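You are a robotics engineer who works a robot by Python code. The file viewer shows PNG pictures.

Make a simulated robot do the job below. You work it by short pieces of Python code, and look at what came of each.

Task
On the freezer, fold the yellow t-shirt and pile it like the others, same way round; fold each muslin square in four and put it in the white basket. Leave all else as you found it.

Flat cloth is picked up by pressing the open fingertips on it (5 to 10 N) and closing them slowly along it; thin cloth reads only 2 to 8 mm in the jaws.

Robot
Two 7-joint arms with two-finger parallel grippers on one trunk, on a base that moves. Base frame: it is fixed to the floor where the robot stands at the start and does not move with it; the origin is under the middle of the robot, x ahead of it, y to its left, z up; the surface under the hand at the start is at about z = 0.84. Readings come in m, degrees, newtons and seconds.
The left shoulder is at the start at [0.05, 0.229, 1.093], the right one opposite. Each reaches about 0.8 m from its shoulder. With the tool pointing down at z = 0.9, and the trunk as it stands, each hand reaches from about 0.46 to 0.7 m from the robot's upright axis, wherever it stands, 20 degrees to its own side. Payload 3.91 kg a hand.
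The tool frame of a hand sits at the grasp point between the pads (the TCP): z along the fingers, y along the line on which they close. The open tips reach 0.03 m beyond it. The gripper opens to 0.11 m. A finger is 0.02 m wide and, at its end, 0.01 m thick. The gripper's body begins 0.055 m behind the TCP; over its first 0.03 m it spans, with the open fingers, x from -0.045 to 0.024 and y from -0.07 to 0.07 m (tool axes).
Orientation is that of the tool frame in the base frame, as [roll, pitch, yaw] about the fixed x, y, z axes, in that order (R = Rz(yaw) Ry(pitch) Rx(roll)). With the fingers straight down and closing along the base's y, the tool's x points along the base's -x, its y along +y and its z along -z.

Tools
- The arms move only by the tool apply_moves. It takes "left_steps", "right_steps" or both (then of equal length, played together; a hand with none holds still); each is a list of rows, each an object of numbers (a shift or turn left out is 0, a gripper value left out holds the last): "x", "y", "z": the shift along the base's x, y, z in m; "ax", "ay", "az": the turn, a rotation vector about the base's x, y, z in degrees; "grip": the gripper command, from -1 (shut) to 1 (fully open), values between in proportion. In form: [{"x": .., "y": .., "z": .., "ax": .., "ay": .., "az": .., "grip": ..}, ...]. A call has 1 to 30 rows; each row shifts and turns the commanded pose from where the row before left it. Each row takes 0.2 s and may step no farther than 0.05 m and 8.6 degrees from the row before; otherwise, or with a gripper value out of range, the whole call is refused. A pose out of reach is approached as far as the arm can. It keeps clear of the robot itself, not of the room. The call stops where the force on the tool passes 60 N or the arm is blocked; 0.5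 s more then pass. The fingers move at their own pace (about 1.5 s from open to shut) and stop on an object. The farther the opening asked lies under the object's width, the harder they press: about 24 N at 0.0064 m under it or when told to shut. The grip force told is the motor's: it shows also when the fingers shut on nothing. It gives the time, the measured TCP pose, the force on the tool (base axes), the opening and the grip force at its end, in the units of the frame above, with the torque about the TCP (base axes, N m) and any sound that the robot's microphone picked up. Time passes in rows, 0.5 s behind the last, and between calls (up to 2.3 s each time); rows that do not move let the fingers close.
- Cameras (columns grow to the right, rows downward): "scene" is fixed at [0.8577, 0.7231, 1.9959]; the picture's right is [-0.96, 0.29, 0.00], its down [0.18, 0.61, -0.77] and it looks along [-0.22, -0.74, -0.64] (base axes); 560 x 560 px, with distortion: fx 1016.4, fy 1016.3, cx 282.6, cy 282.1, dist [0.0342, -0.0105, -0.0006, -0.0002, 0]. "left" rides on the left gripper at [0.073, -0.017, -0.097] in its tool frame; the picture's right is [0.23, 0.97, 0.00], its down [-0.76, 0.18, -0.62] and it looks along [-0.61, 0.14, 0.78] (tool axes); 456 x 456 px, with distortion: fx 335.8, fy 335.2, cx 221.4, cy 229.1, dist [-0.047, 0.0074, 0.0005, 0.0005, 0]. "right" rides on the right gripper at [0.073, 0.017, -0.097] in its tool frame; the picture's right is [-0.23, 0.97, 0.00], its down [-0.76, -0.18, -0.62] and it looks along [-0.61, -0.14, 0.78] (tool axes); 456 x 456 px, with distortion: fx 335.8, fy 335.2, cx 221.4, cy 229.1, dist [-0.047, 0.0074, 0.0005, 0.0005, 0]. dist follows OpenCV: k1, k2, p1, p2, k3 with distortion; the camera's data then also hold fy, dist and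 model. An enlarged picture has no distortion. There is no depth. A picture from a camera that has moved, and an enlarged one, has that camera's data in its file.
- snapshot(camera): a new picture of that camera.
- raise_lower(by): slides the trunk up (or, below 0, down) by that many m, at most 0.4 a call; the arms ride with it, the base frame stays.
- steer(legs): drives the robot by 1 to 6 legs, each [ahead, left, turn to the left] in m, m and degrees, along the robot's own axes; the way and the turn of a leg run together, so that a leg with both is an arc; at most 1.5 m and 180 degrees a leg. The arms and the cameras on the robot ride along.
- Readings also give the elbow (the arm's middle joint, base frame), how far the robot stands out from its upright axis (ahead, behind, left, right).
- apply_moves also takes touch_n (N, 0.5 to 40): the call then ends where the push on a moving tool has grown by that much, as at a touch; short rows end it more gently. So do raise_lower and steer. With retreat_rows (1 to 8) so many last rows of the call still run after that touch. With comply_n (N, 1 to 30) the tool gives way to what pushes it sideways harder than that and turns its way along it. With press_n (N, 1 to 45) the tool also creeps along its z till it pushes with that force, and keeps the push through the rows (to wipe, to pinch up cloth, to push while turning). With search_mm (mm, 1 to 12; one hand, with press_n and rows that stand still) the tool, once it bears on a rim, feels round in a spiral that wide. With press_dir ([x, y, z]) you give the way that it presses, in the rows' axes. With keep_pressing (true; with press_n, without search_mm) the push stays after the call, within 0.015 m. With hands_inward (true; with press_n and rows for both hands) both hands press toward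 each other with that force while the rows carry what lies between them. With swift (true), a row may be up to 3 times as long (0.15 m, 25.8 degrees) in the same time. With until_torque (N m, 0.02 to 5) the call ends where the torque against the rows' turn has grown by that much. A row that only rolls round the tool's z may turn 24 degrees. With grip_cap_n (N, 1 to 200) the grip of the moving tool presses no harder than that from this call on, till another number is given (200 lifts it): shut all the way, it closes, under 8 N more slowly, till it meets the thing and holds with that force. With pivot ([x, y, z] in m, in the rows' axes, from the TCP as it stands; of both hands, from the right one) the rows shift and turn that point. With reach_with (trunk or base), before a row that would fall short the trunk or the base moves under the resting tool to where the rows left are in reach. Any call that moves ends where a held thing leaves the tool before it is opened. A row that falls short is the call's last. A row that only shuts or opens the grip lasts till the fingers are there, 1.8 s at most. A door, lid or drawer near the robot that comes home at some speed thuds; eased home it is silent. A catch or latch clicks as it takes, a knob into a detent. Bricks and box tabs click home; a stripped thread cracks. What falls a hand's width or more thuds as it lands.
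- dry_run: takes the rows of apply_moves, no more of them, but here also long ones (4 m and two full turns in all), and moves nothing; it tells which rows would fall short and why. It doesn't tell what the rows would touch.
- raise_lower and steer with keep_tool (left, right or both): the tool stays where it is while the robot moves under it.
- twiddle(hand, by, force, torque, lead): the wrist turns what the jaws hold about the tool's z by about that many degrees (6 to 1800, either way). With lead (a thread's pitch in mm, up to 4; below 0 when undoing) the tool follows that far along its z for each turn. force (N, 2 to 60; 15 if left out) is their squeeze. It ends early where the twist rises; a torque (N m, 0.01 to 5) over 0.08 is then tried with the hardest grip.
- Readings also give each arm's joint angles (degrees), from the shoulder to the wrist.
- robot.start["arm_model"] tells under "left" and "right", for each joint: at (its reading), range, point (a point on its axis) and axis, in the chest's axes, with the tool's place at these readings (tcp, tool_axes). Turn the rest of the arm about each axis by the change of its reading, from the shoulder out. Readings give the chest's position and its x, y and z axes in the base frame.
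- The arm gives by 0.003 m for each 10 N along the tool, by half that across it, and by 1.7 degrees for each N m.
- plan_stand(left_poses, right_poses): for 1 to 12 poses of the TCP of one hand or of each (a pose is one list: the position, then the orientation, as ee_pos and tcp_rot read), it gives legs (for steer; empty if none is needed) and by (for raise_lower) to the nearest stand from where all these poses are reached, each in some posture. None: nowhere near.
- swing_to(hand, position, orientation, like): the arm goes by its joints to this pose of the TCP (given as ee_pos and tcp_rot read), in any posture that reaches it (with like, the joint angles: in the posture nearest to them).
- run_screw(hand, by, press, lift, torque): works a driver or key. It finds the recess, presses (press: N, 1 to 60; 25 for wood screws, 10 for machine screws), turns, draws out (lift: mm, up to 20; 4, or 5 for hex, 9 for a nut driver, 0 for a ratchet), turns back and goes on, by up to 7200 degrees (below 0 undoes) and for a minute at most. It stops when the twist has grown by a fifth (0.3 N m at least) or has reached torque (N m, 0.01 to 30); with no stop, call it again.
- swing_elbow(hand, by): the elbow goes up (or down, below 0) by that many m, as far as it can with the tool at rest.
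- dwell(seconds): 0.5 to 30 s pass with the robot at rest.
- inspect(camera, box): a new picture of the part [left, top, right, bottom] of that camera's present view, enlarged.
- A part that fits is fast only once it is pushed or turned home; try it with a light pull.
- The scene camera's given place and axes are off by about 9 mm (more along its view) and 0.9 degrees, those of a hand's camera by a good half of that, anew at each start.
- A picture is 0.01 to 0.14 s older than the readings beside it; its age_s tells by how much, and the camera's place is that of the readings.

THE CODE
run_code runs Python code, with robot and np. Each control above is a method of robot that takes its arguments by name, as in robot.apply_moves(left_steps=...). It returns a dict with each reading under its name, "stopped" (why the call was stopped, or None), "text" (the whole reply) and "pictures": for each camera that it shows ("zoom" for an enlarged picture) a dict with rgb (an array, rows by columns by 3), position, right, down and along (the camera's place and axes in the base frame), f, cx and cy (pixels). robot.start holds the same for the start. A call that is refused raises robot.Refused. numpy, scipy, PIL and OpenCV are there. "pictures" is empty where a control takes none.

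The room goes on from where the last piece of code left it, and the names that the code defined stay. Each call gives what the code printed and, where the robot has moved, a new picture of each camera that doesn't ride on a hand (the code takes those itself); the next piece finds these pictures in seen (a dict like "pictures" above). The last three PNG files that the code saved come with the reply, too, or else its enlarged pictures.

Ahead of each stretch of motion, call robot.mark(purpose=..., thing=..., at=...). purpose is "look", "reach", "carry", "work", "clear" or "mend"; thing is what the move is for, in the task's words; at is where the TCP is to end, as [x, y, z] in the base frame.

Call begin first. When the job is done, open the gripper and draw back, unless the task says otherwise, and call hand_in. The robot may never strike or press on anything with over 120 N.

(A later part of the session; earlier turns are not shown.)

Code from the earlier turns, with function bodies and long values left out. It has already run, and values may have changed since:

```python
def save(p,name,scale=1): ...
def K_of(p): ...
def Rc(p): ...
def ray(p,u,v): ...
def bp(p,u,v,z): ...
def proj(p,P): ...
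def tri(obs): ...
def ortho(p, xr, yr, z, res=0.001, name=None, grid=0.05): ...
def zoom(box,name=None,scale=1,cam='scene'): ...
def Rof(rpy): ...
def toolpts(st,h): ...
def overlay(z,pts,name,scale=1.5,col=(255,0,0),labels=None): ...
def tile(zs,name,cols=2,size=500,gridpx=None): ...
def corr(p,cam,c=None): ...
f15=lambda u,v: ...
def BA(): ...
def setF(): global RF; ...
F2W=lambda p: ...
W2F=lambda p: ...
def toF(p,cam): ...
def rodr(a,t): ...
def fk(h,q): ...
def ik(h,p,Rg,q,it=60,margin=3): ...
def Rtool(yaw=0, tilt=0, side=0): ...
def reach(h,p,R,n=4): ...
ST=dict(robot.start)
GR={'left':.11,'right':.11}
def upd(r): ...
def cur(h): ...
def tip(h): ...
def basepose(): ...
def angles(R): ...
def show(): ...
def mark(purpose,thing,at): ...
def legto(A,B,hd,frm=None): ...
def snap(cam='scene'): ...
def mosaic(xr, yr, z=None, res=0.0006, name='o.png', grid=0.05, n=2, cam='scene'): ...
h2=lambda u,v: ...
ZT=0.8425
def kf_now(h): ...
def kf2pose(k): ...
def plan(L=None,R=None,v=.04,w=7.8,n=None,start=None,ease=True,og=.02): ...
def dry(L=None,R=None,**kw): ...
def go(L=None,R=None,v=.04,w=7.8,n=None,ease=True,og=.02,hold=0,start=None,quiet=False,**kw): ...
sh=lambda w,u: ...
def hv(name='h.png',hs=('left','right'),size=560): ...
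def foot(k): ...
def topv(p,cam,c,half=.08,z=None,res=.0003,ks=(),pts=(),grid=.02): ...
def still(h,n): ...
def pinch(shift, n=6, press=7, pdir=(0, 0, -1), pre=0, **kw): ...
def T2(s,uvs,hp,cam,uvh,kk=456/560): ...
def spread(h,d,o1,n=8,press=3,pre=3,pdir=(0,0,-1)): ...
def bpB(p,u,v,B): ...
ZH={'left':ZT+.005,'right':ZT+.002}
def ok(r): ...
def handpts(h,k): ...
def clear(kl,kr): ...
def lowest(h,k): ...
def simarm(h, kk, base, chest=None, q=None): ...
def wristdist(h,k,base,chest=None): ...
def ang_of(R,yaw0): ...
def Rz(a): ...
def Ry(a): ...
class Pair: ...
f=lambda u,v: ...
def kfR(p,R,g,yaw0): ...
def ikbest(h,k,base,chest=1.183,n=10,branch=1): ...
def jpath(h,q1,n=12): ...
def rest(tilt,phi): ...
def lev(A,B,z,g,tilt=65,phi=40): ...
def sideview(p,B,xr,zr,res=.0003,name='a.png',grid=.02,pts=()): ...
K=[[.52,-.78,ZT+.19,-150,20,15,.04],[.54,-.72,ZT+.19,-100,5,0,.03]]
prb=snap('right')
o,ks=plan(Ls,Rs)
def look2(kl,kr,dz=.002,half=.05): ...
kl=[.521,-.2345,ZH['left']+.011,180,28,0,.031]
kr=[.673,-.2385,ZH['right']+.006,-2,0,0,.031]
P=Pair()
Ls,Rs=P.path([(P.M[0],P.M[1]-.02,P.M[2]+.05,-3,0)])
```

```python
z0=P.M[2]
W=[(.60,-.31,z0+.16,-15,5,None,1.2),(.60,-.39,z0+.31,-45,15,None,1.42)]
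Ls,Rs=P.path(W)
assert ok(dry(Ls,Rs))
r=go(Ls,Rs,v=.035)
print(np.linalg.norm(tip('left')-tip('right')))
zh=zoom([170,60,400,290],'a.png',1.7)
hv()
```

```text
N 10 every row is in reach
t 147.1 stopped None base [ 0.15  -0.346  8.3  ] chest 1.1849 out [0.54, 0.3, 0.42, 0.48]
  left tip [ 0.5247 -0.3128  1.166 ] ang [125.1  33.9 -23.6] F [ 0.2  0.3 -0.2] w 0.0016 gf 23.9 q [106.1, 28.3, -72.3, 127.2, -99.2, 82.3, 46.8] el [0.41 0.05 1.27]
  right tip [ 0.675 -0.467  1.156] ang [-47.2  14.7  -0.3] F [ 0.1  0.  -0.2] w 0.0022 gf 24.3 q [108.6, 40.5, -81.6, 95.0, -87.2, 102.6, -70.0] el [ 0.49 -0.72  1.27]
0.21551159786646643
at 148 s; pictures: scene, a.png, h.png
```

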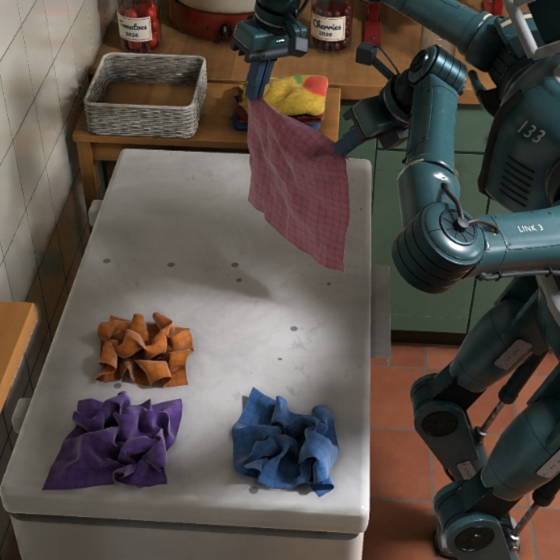

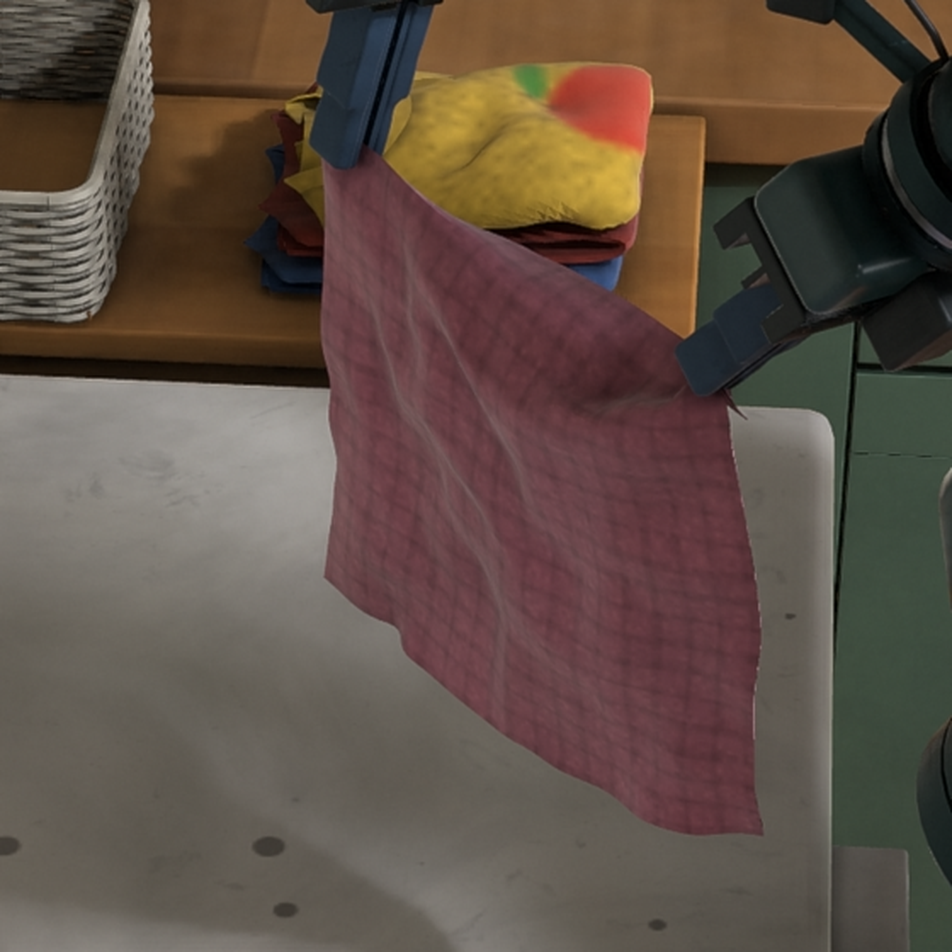

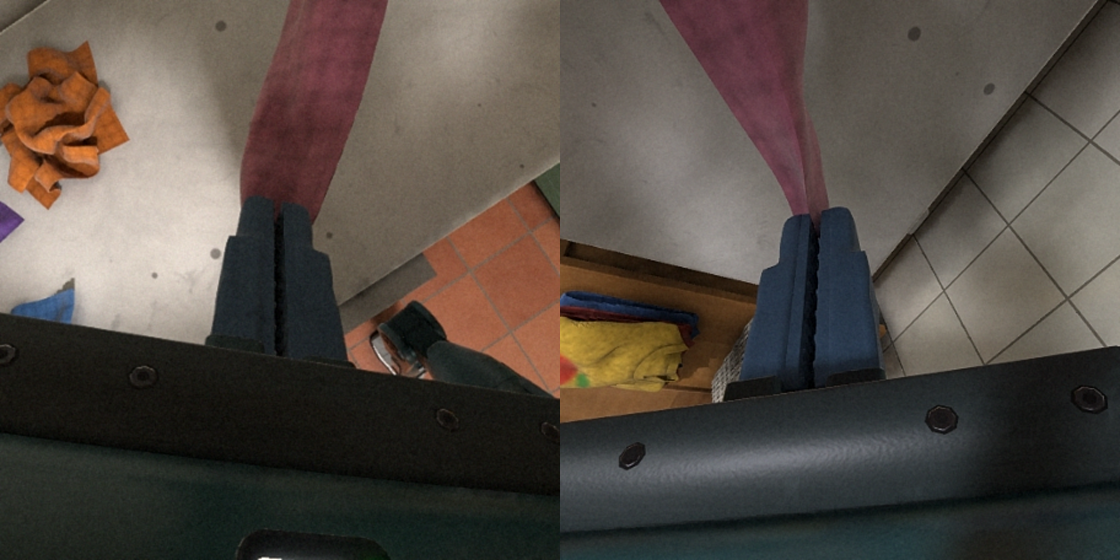

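```python
q=toF(zh,'scene');a,b=tip('left'),tip('right');d=(b-a);d[2]=0;d/=np.linalg.norm(d);n=np.array([-d[1],d[0],0])
def onplane(u,v,off=0):
    w=ray(q,(u+.5)/1.7-.5,(v+.5)/1.7-.5);o=q['position'];X=o+w*((a+off*n-o)@n)/(w@n);return np.array([(X-a)@d,X[2]-ZT]).round(3)
for nm,(u,v) in dict(tipL=(712,390),tipR=(352,160),cornerL=(747,418),botL=(763,834),botR=(325,577),mid=(520,245),botmid=(520,742),sideL=(760,640)).items(): print(nm,onplane(u,v),onplane(u,v,.01))
```

```text
tipL [0.002 0.31 ] [-0.009  0.319]
tipR [0.208 0.313] [0.196 0.322]
cornerL [-0.017  0.307] [-0.027  0.316]
botL [-0.04   0.127] [-0.049  0.138]
botR [0.23  0.101] [0.217 0.112]
mid [0.108 0.321] [0.097 0.33 ]
botmid [0.102 0.087] [0.091 0.099]
sideL [-0.031  0.215] [-0.041  0.225]
at 148 s; pictures: none, as the robot has not moved
```

```python
S=.223/np.linalg.norm(P.k['left'][:2]-P.k['right'][:2]);z0=P.M[2]-.001
W=[(.50,-.47,z0+.27,-78,5,None,S),(.44,-.51,z0+.225,-89,-3,None,S),(.44,-.51,z0+.192,-89,-3,None,S),(.52,-.51,z0+.16,-89,3,None,S),(.60,-.51,z0+.12,-89,10,None,S),(.665,-.51,z0+.095,-89,14,None,S)]
Ls,Rs=P.path(W)
assert ok(dry(Ls,Rs))
mark('work','pink muslin square',[.66,-.62,ZT+.125])
r=go(Ls,Rs,v=.032)
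hv()
q,im=mosaic((0.44,0.78),(-0.72,-0.32),ZT+.002,res=.0004,grid=.02)
```

```text
N 16 every row is in reach
t 152.8 stopped None base [ 0.15  -0.346  8.3  ] chest 1.1851 out [0.55, 0.3, 0.32, 0.58]
  left tip [ 0.6641 -0.3993  0.9489] ang [ 84.2  12.9 -29.5] F [ 0.1 -2.  -0.1] w 0.0016 gf 23.5 q [79.3, 10.1, -84.7, 81.7, -99.4, 59.8, -30.0] el [ 0.46 -0.04  1.13]
  right tip [ 0.6645 -0.621   0.9398] ang [-91.1  13.8  -0.4] F [ 0.2  2.3 -0.2] w 0.0022 gf 23.6 q [89.9, 69.3, -95.8, 109.0, -102.7, 75.7, -39.0] el [ 0.4  -0.83  1.18]
at 153 s; pictures: scene, h.png, o.png
```

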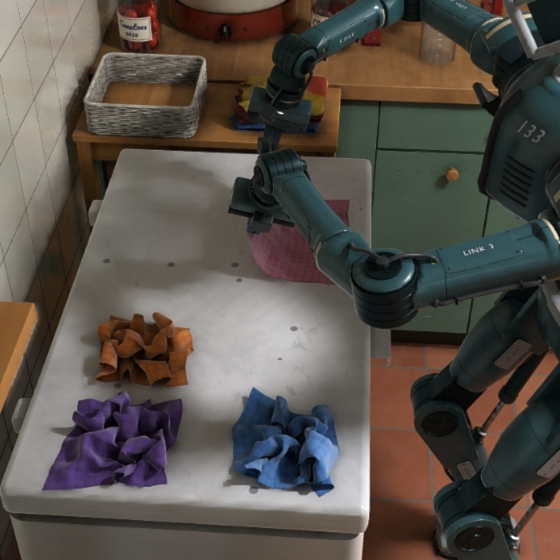

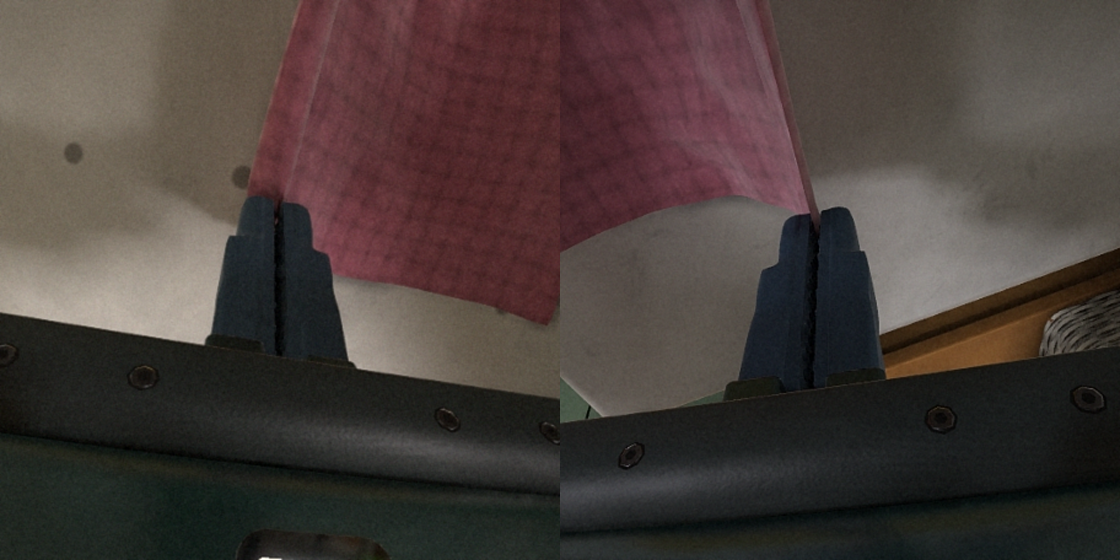

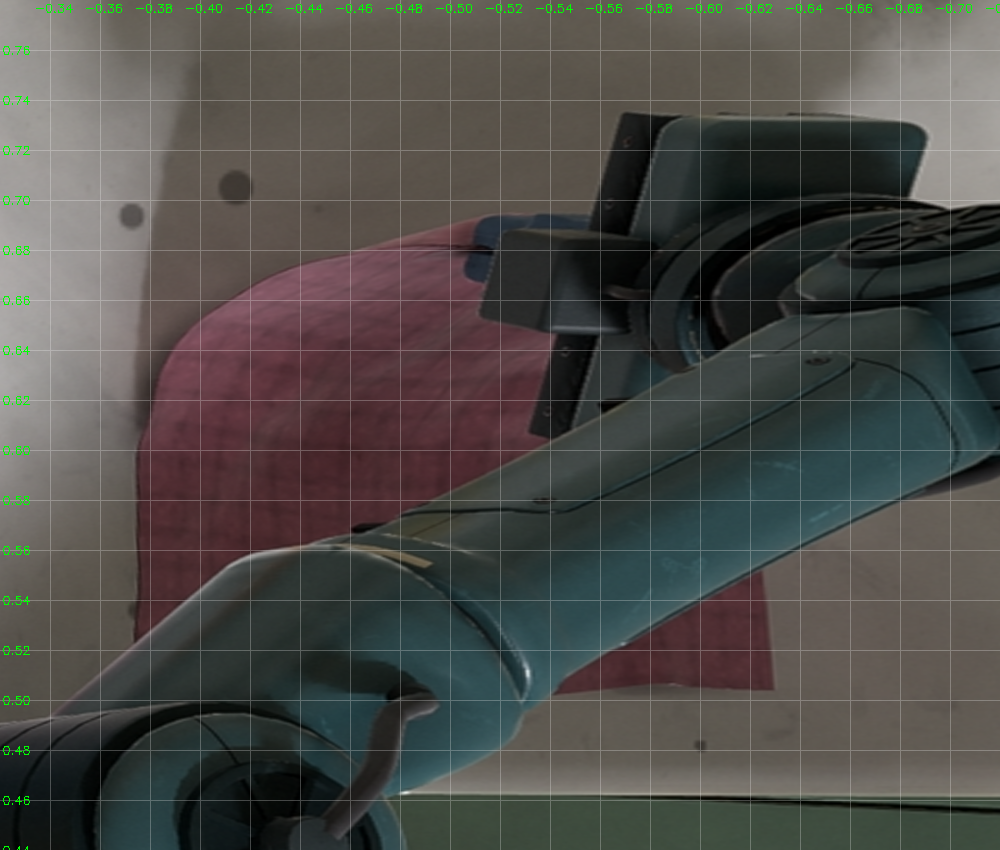

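```python
pl,pr=snap('left'),snap('right')
tile([topv(pl,'left',(.57,-.41),z=ZH['left']+.001,half=.09,res=.0003,grid=.02),topv(pr,'right',(.57,-.60),z=ZH['right']+.001,half=.09,res=.0003,grid=.02)],'a.png',size=600)
```

```text
at 153 s; pictures: a.png
```

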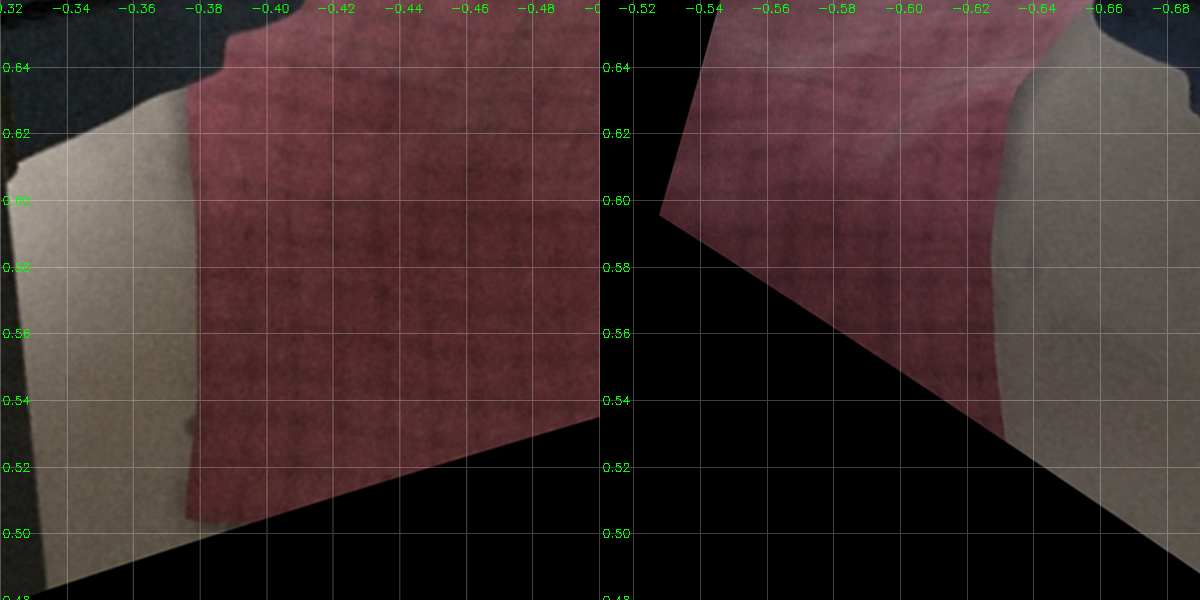

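```python
S=.219/np.linalg.norm(P.k['left'][:2]-P.k['right'][:2])
W=[(.625,-.507,z0+.08,-89,9,None,S),(.578,-.506,z0+.06,-89,4,None,S),(.549,-.506,z0+.032,-89,0,None,S),(.541,-.506,z0+.007,-89,0,None,S)]
Ls,Rs=P.path(W)
assert ok(dry(Ls,Rs))
mark('work','pink muslin square',[.54,-.615,ZT+.037])
r=go(Ls,Rs,v=.026)
pl,pr=hv()
tile([topv(pl,'left',(.56,-.40),z=ZH['left']+.002,half=.075,res=.00025,grid=.02),topv(pr,'right',(.56,-.61),z=ZH['right']+.002,half=.075,res=.00025,grid=.02)],'a.png',size=600)
q,im=mosaic((0.44,0.70),(-0.68,-0.32),ZT+.003,res=.0004,grid=.02)
```

```text
N 5 every row is in reach
t 154.7 stopped None base [ 0.15  -0.346  8.3  ] chest 1.1836 out [0.45, 0.3, 0.35, 0.59]
  left tip [ 0.541  -0.3961  0.8612] ang [ 90.5   0.7 -28.4] F [-0.1 -1.4  0.6] w 0.0016 gf 24.0 q [71.2, 15.6, -91.9, 97.3, -101.2, 58.1, -17.3] el [ 0.44 -0.01  1.08]
  right tip [ 0.5424 -0.6155  0.852 ] ang [-90.7   0.1  -0. ] F [0.4 1.8 0.5] w 0.002 gf 24.0 q [81.1, 74.9, -102.8, 121.2, -103.5, 73.0, -32.6] el [ 0.37 -0.84  1.16]
at 155 s; pictures: scene, h.png, a.png, o.png
```

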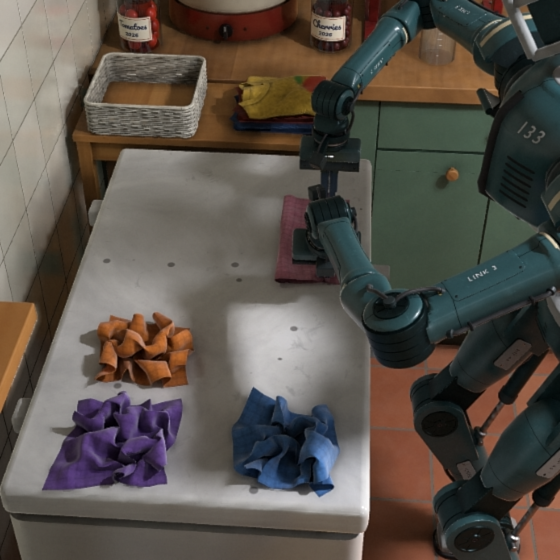

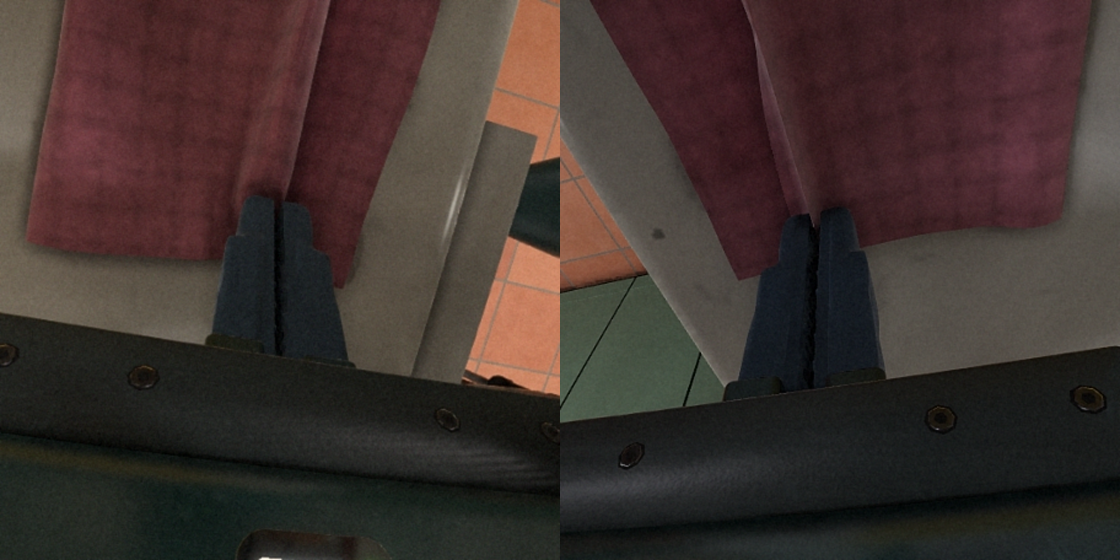

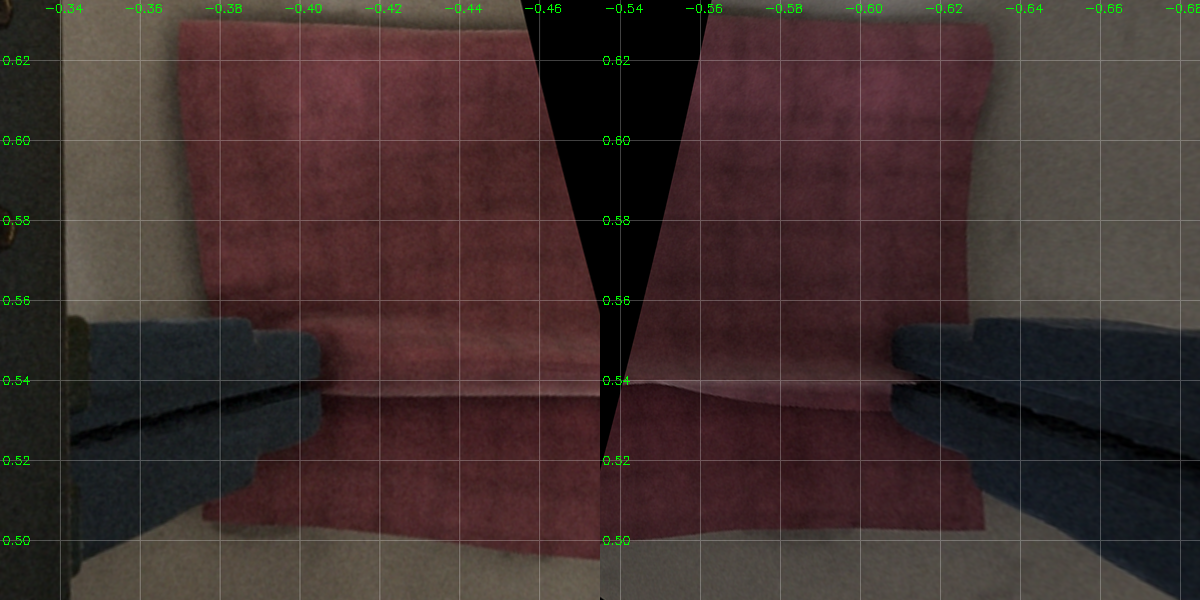

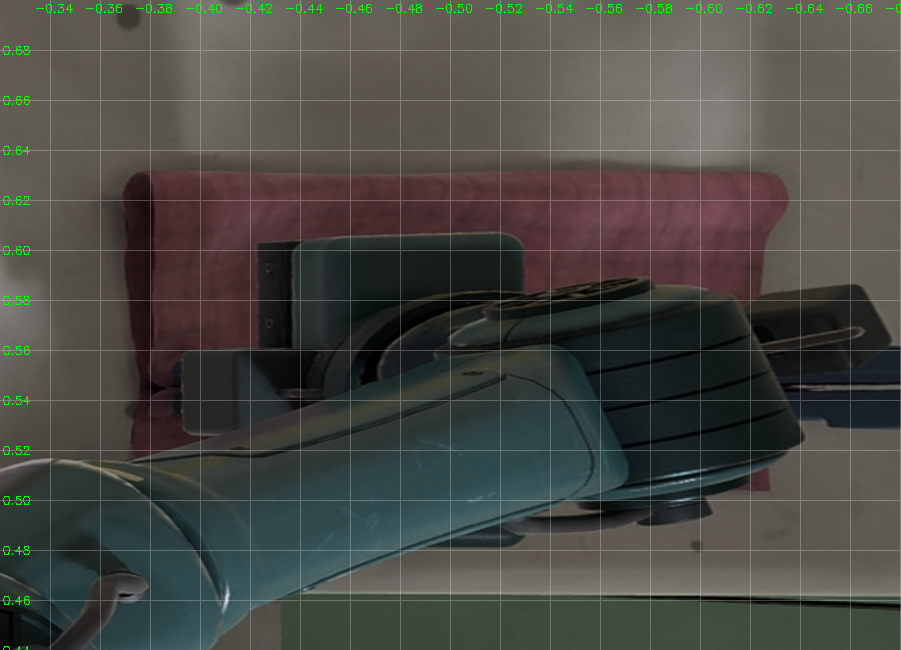

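```python
def spread2(shift,o1,n=4,press=2,pre=2):
    out={}
    for h,d in shift.items():
        o=GR[h];dw=F2W([d[0],d[1],0])/n
        out[h+'_steps']=still(h,pre)+[dict(x=float(dw[0]),y=float(dw[1]),grip=float((o+(o1-o)*(i+1)/n)/.055-1)) for i in range(n)]
        GR[h]=o1
    r=upd(robot.apply_moves(**out,press_n=press,press_dir=[0,0,-1])); show()
    if r['stopped']: print(r['text'])
    return r
mark('clear','pink muslin square',[.53,-.615,ZT+.10])
r=spread2({'left':(-.017,0),'right':(-.017,0)},.036)
kl,kr=kf_now('left'),kf_now('right')
r=go([kl+[0,0,.03,0,0,0,0],kl+[0,.03,.09,10,0,8,0]],[kr+[0,0,.03,0,0,0,0],kr+[.01,.0,.09,0,0,0,0]],v=.035)
pl,pr=hv()
tile([topv(pl,'left',(.56,-.42),z=ZH['left']+.002,half=.09,res=.0003,grid=.02),topv(pr,'right',(.56,-.59),z=ZH['right']+.002,half=.09,res=.0003,grid=.02)],'a.png',size=600)
q,im=mosaic((0.44,0.70),(-0.68,-0.32),ZT+.003,res=.0004,grid=.02)
```

```text
t 156.4 stopped None base [ 0.15  -0.346  8.3  ] chest 1.1835 out [0.43, 0.3, 0.35, 0.59]
  left tip [ 0.524  -0.3958  0.8582] ang [ 90.6   0.8 -28.1] F [ 0.1  0.3 -0.1] w 0.0335 gf 0.0 q [70.7, 16.4, -92.9, 100.9, -103.9, 58.0, -13.5] el [ 0.44 -0.01  1.08]
  right tip [ 0.5259 -0.6169  0.8486] ang [-90.7   0.1   0.1] F [ 0.6 -0.2  0.5] w 0.036 gf 0.1 q [80.1, 77.0, -103.2, 124.3, -105.3, 72.5, -31.1] el [ 0.36 -0.85  1.16]
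t 157.8 stopped None base [ 0.15  -0.346  8.3  ] chest 1.1835 out [0.43, 0.3, 0.36, 0.59]
  left tip [ 0.5242 -0.3654  0.9481] ang [100.5   0.4 -20.2] F [ 0.1 -0.3  0. ] w 0.0365 gf 0.0 q [82.0, 17.4, -86.8, 105.9, -94.0, 72.9, 0.2] el [0.45 0.   1.14]
  right tip [ 0.5353 -0.6161  0.9389] ang [-90.8   0.1   0.1] F [ 0.4 -0.2 -0.2] w 0.036 gf 0.0 q [88.8, 79.1, -93.8, 126.7, -93.2, 86.0, -33.3] el [ 0.35 -0.85  1.18]
at 158 s; pictures: scene, h.png, a.png, o.png
```

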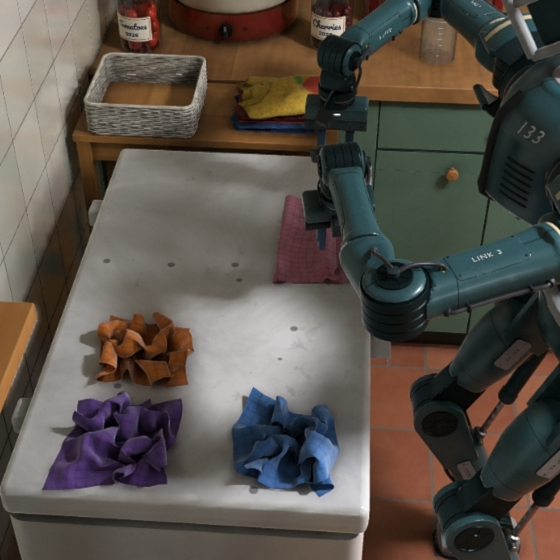

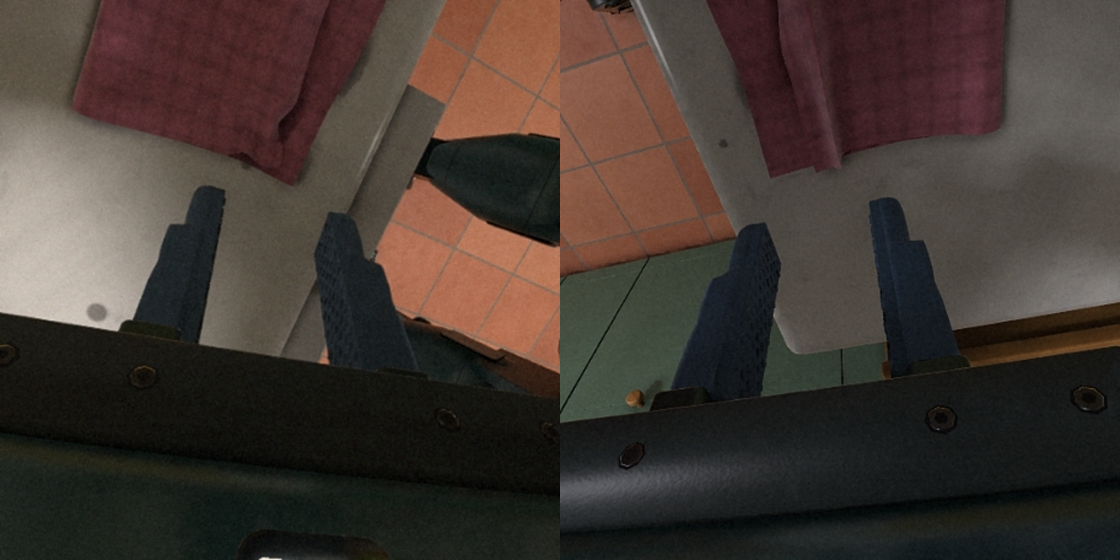

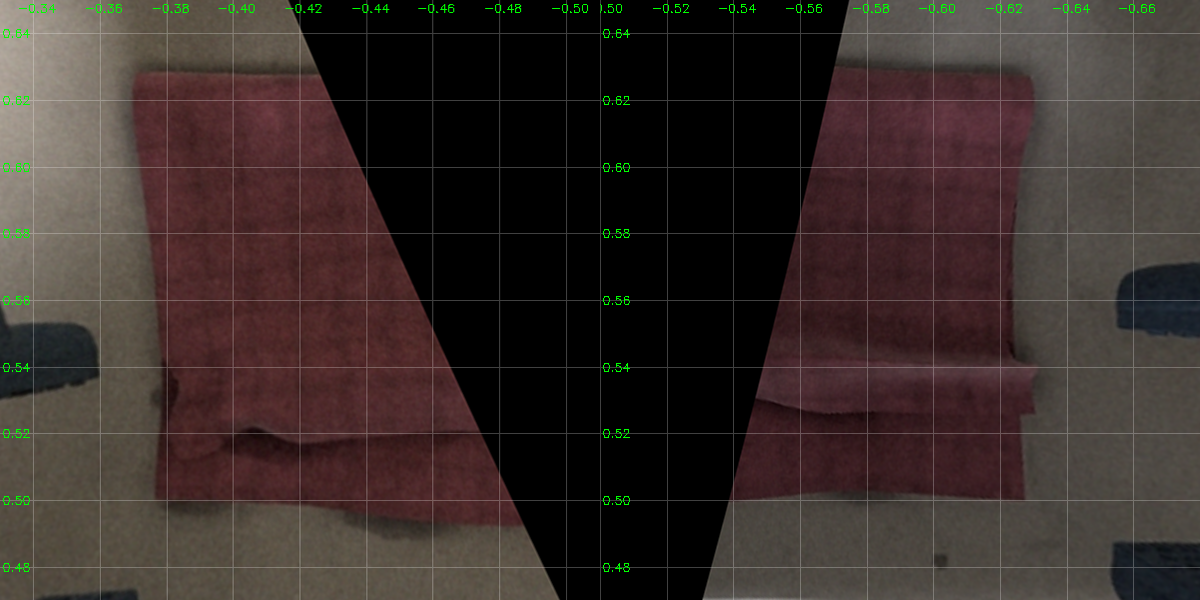

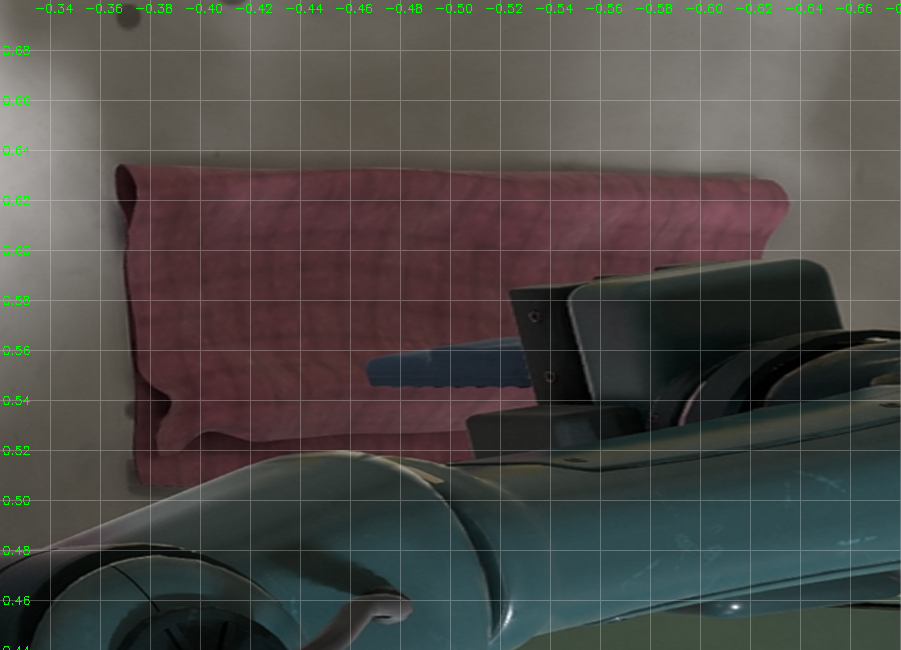

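```python
mark('mend','pink muslin square',[.53,-.61,ZT+.035])
Ls=[[.556,-.39,ZT+.05,90,0,-5,.006],[.558,-.394,.8515,90,0,0,.004]];Rs=[[.556,-.61,ZT+.045,-90,0,0,.006],[.560,-.608,.8475,-90,0,0,.004]]
assert ok(dry(Ls,Rs))
r=go(Ls,Rs,v=.03)
r=spread2({'left':(-.027,0),'right':(-.027,0)},.058,n=6,press=3,pre=3)
kl,kr=kf_now('left'),kf_now('right')
r=go([kl+[0,0,.03,0,0,0,0],kl+[0,.02,.085,10,0,0,-.01]],[kr+[0,0,.03,0,0,0,0],kr+[.01,.0,.085,0,0,0,-.01]],v=.035)
pl,pr=hv()
tile([topv(pl,'left',(.56,-.42),z=ZH['left']+.002,half=.09,res=.0003,grid=.02),topv(pr,'right',(.56,-.59),z=ZH['right']+.002,half=.09,res=.0003,grid=.02)],'a.png',size=600)
q,im=mosaic((0.44,0.70),(-0.68,-0.32),ZT+.003,res=.0004,grid=.02)
```

```text
N 5 every row is in reach
t 159.3 stopped None base [ 0.146 -0.346  8.3  ] chest 1.1836 out [0.46, 0.3, 0.3, 0.58]
  left tip [ 0.5575 -0.3942  0.8519] ang [90.   0.3  0.1] F [-0.5  0.1  2.6] w 0.0002 gf 0.0 q [80.1, -4.2, -99.3, 79.4, -98.6, 79.9, -13.1] el [ 0.47 -0.11  1.13]
  right tip [ 0.56   -0.6081  0.848 ] ang [-90.   -0.2  -0.3] F [-0.1 -0.1  2.3] w 0.004 gf 0.0 q [80.3, 71.1, -101.7, 117.1, -102.7, 73.4, -33.6] el [ 0.39 -0.83  1.16]
t 161.6 stopped None base [ 0.146 -0.346  8.3  ] chest 1.1835 out [0.43, 0.3, 0.3, 0.59]
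  left tip [ 0.5308 -0.3943  0.8523] ang [89.8  0.5  0.2] F [0.9 0.  3.2] w 0.0578 gf 0.0 q [80.2, -3.0, -100.0, 86.0, -99.7, 80.1, -7.7] el [ 0.47 -0.11  1.13]
  right tip [ 0.5334 -0.6084  0.8482] ang [-90.1  -0.1  -0.3] F [ 1.2 -0.2  2.6] w 0.0574 gf 0.1 q [79.4, 74.4, -102.0, 122.9, -105.0, 73.5, -30.7] el [ 0.37 -0.84  1.16]
t 163.1 stopped None base [ 0.146 -0.346  8.3  ] chest 1.1835 out [0.44, 0.3, 0.3, 0.59]
  left tip [ 0.5314 -0.3738  0.9368] ang [100.3   0.3  -0.2] F [ 0.1  0.3 -0.2] w 0.0481 gf 0.1 q [87.8, 2.0, -92.5, 93.1, -92.7, 87.3, 3.3] el [ 0.47 -0.08  1.17]
  right tip [ 0.5432 -0.6079  0.9325] ang [-90.2  -0.1  -0.3] F [ 0.4 -0.3  0.1] w 0.0475 gf 0.0 q [87.5, 76.3, -93.6, 125.0, -94.1, 85.7, -32.7] el [ 0.36 -0.85  1.18]
at 163 s; pictures: scene, h.png, a.png, o.png
```

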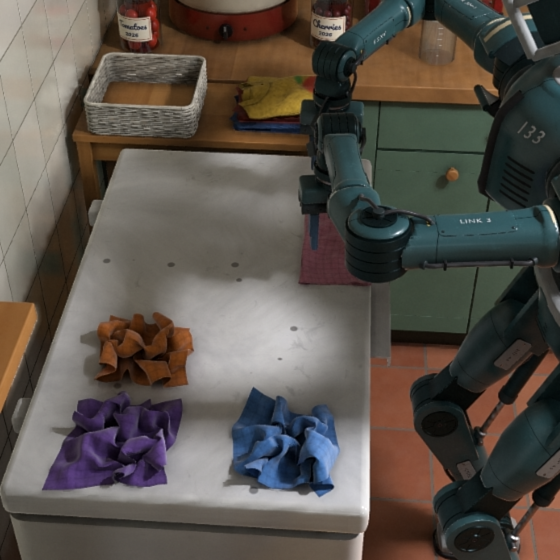

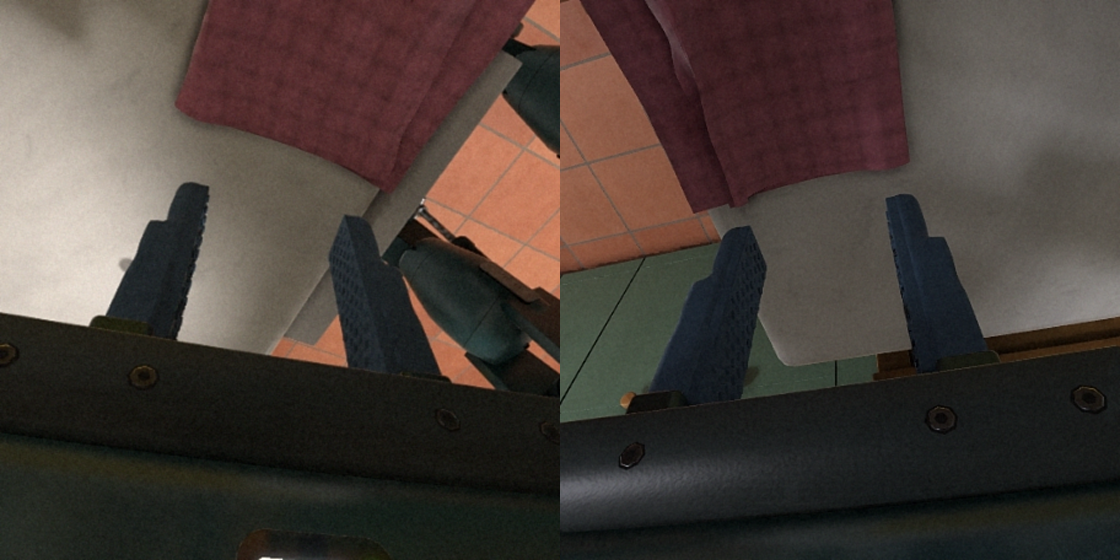

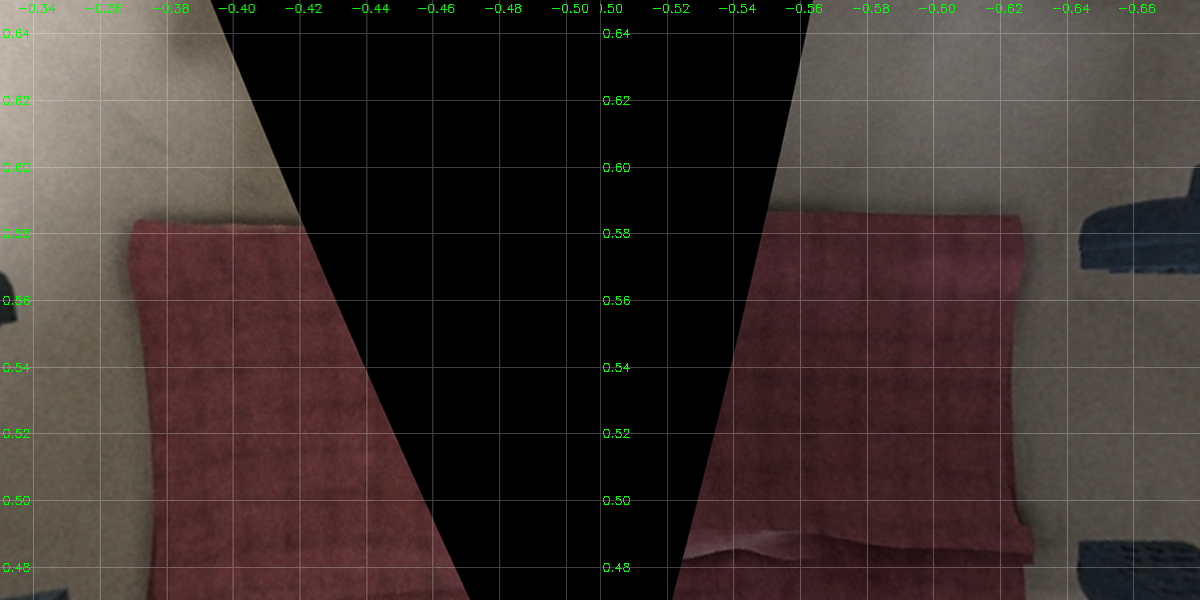

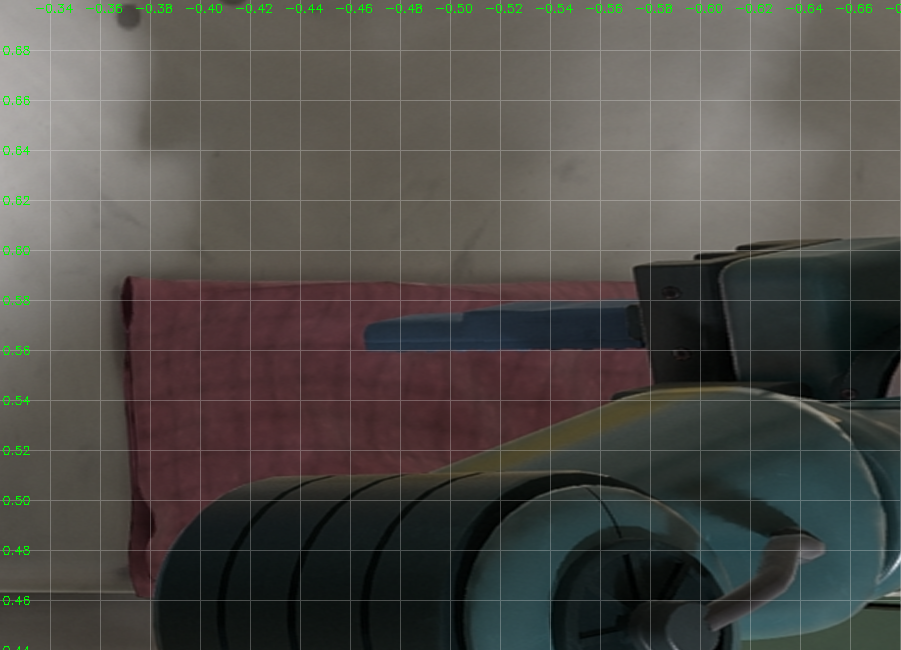

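```python
mark('reach','pink muslin square',[.526,-.499,ZT+.035])
kr=[.526,-.499,ZH['right']+.04,-180,0,0,.036]
Ls=[[.55,-.22,ZT+.17,130,10,0,.031]];Rs=[kr]
assert ok(dry(Ls,Rs))
r=go(Ls,Rs)
pr=hv(hs=('right',))[0]
q,im=mosaic((0.42,0.68),(-0.68,-0.32),ZT+.003,res=.0004,grid=.02)
tile([topv(pr,'right',kr,z=ZH['right']+.003,half=.09,res=.0003,ks=[kr])],'a.png',cols=1,size=600)
```

```text
N 13 every row is in reach
t 166.3 stopped None base [ 0.146 -0.346  8.3  ] chest 1.184 out [0.47, 0.3, 0.43, 0.54]
  left tip [ 0.5494 -0.2198  1.0117] ang [129.8   9.8   0.4] F [-0.5  0.4 -0.1] w 0.0301 gf 0.1 q [95.3, 30.4, -87.3, 114.0, -93.3, 90.9, 25.1] el [0.42 0.06 1.21]
  right tip [ 0.5264 -0.4991  0.8838] ang [-179.8    0.2   -0.2] F [ 0.2 -0.2 -0.2] w 0.0355 gf 0.1 q [80.6, 56.5, -96.2, 125.8, -102.8, 81.9, 78.6] el [ 0.45 -0.79  1.15]
at 166 s; pictures: scene, h.png, o.png, a.png
```

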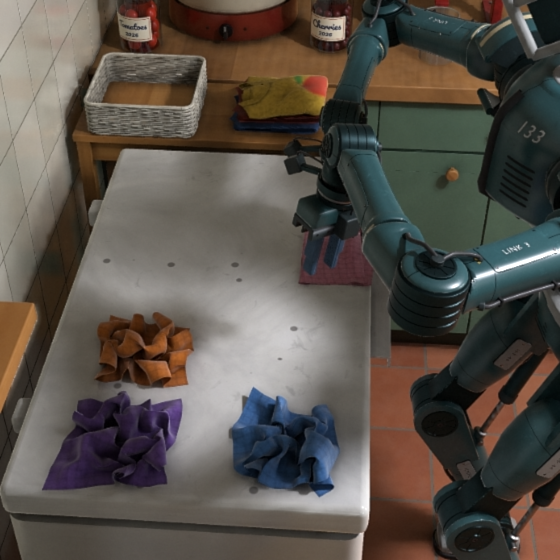

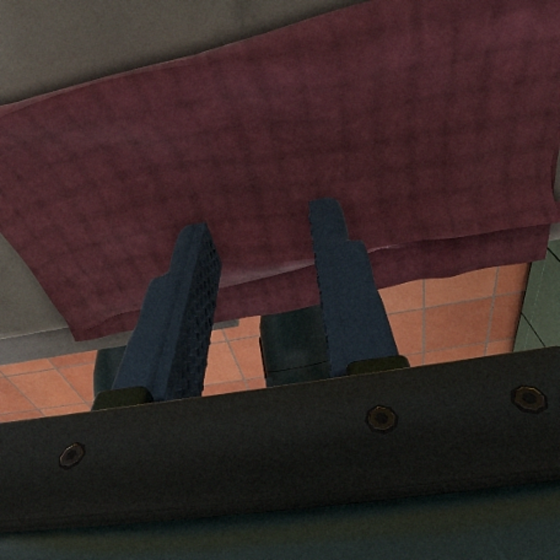

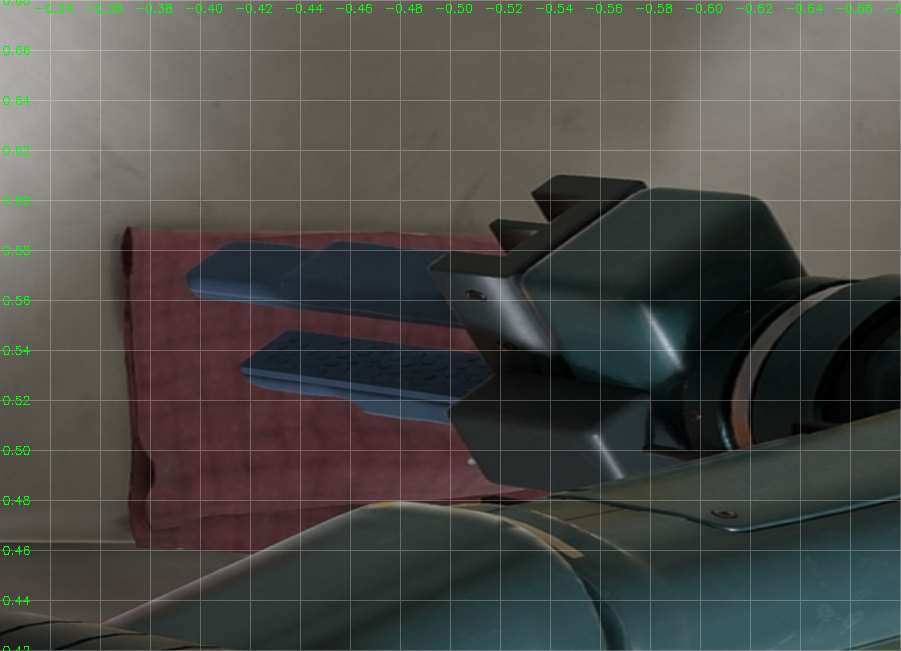

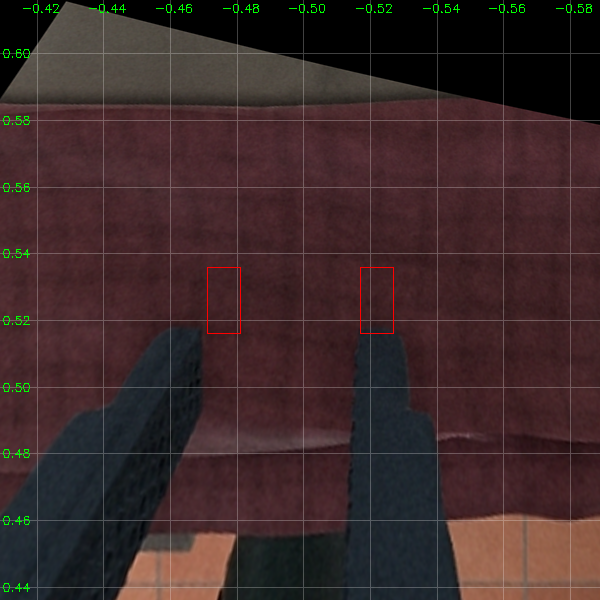

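```python
kr=[.524,-.499,ZH['right']+.005,-180,0,0,.036]
r=go(None,[kr],v=.025,quiet=True)
mark('work','pink muslin square',[.56,-.5,ZT+.19])
r=pinch({'right':(0,0)},n=6,pre=3,press=8)
hv('a.png',hs=('right',))
K=[[.53,-.499,ZT+.06,-180,0,0,0],[.56,-.50,ZT+.15,-175,0,0,0]]
r=go(None,K,v=.025)
hv(hs=('right',))
zoom([230,110,380,290],'b.png',1.5)
```

```text
t 170.7 stopped None base [ 0.146 -0.346  8.3  ] chest 1.184 out [0.47, 0.3, 0.43, 0.54]
  left tip [ 0.549  -0.2199  1.0118] ang [129.8   9.9   0.3] F [-0.5  0.1 -0.2] w 0.0301 gf 0.0 q [95.2, 30.3, -87.3, 113.9, -93.3, 90.9, 25.1] el [0.42 0.06 1.21]
  right tip [ 0.5239 -0.4984  0.8476] ang [-180.     0.3    0.4] F [0.6 0.9 8.2] w 0.0023 gf 21.1 q [75.7, 55.8, -98.1, 123.9, -108.3, 77.9, 78.8] el [ 0.45 -0.78  1.13]
t 173.4 stopped None base [ 0.146 -0.346  8.3  ] chest 1.1835 out [0.48, 0.3, 0.43, 0.53]
  left tip [ 0.5494 -0.22    1.0117] ang [129.8   9.8   0.4] F [-0.1  0.3  0. ] w 0.0301 gf 0.0 q [95.4, 30.3, -87.3, 113.9, -93.2, 90.8, 25.1] el [0.42 0.06 1.21]
  right tip [ 0.5599 -0.5016  0.9882] ang [-1.749e+02 -3.000e-01 -1.000e-01] F [ 0.3 -0.2 -0.4] w 0.0023 gf 20.4 q [91.8, 55.7, -87.2, 120.4, -86.7, 93.4, 68.0] el [ 0.45 -0.78  1.19]
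at 174 s; pictures: scene, a.png, h.png, b.png
```

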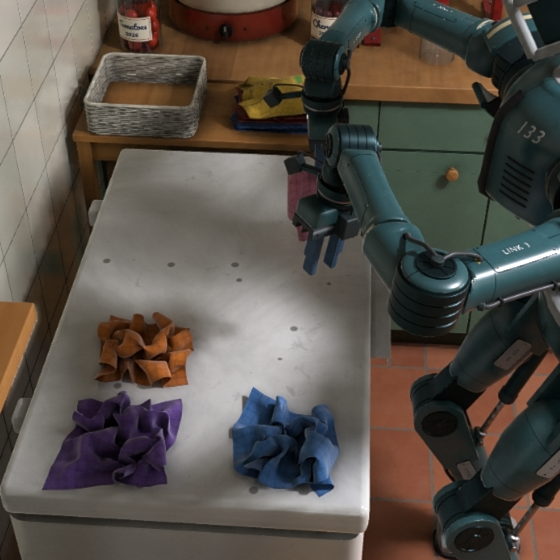

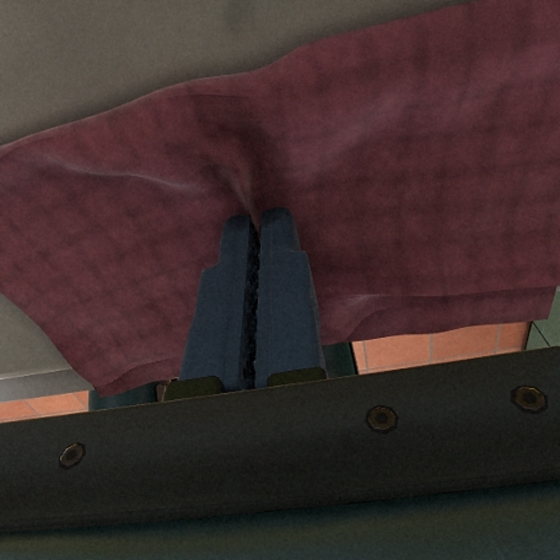

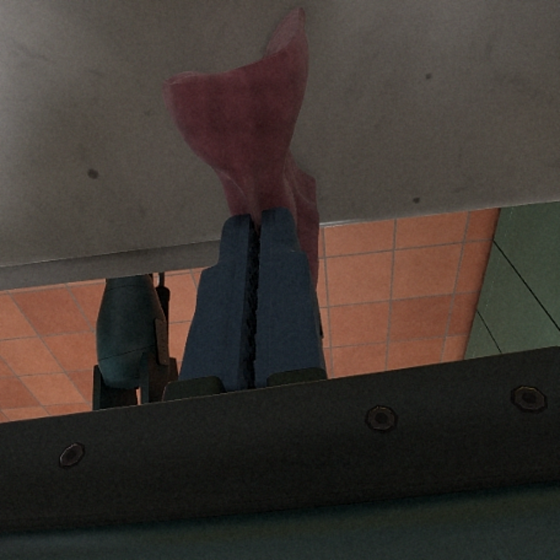

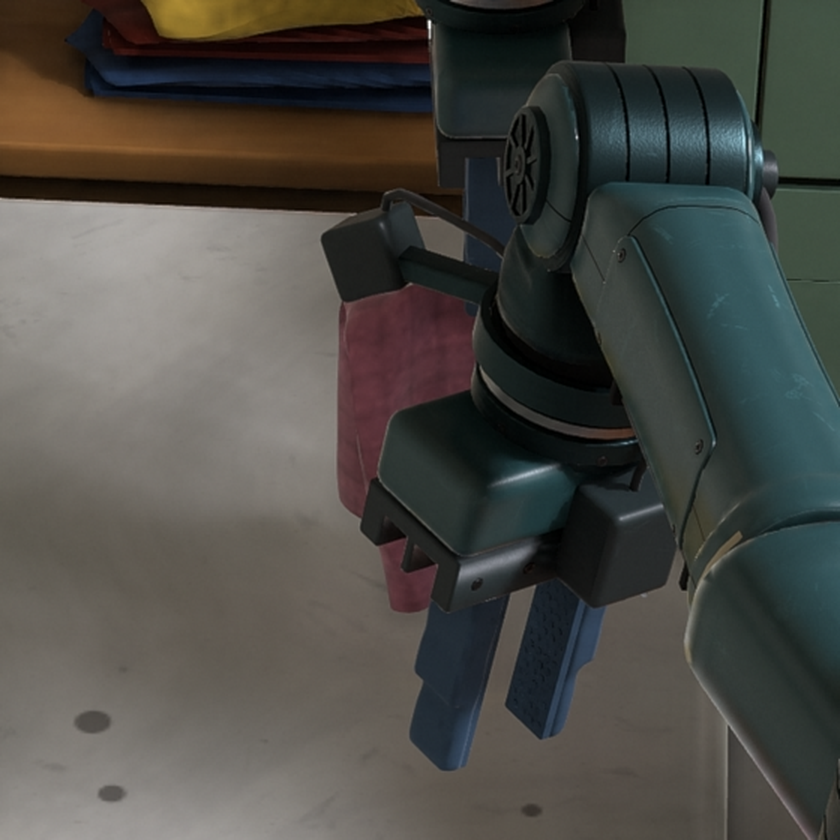

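```python
mark('clear','pink muslin square',[.42,-.14,ZT+.15])
Ls=[[.43,-.13,ZT+.12,140,12,0,.031]]
assert ok(dry(Ls,None))
r=go(Ls,None)
zoom([250,130,370,270],'b.png',1.5)
zoom([90,0,330,240],'a.png',1.5,cam='right')
```

```text
N 5 left hand would fall short: row 5 (row 5: joint 4 at its end (1 is at the shoulder); short by 0.008 m and 1.0 degrees; the last pose is in reach with the trunk moved by 0.05 m; with reach_with the robot looks for a place from which the rows are in reach)
Traceback (most recent call last):
  File "code81", line 4, in <module>
    assert ok(dry(Ls,None))
           ~~^^^^^^^^^^^^^^
AssertionError
at 174 s; pictures: scene
```

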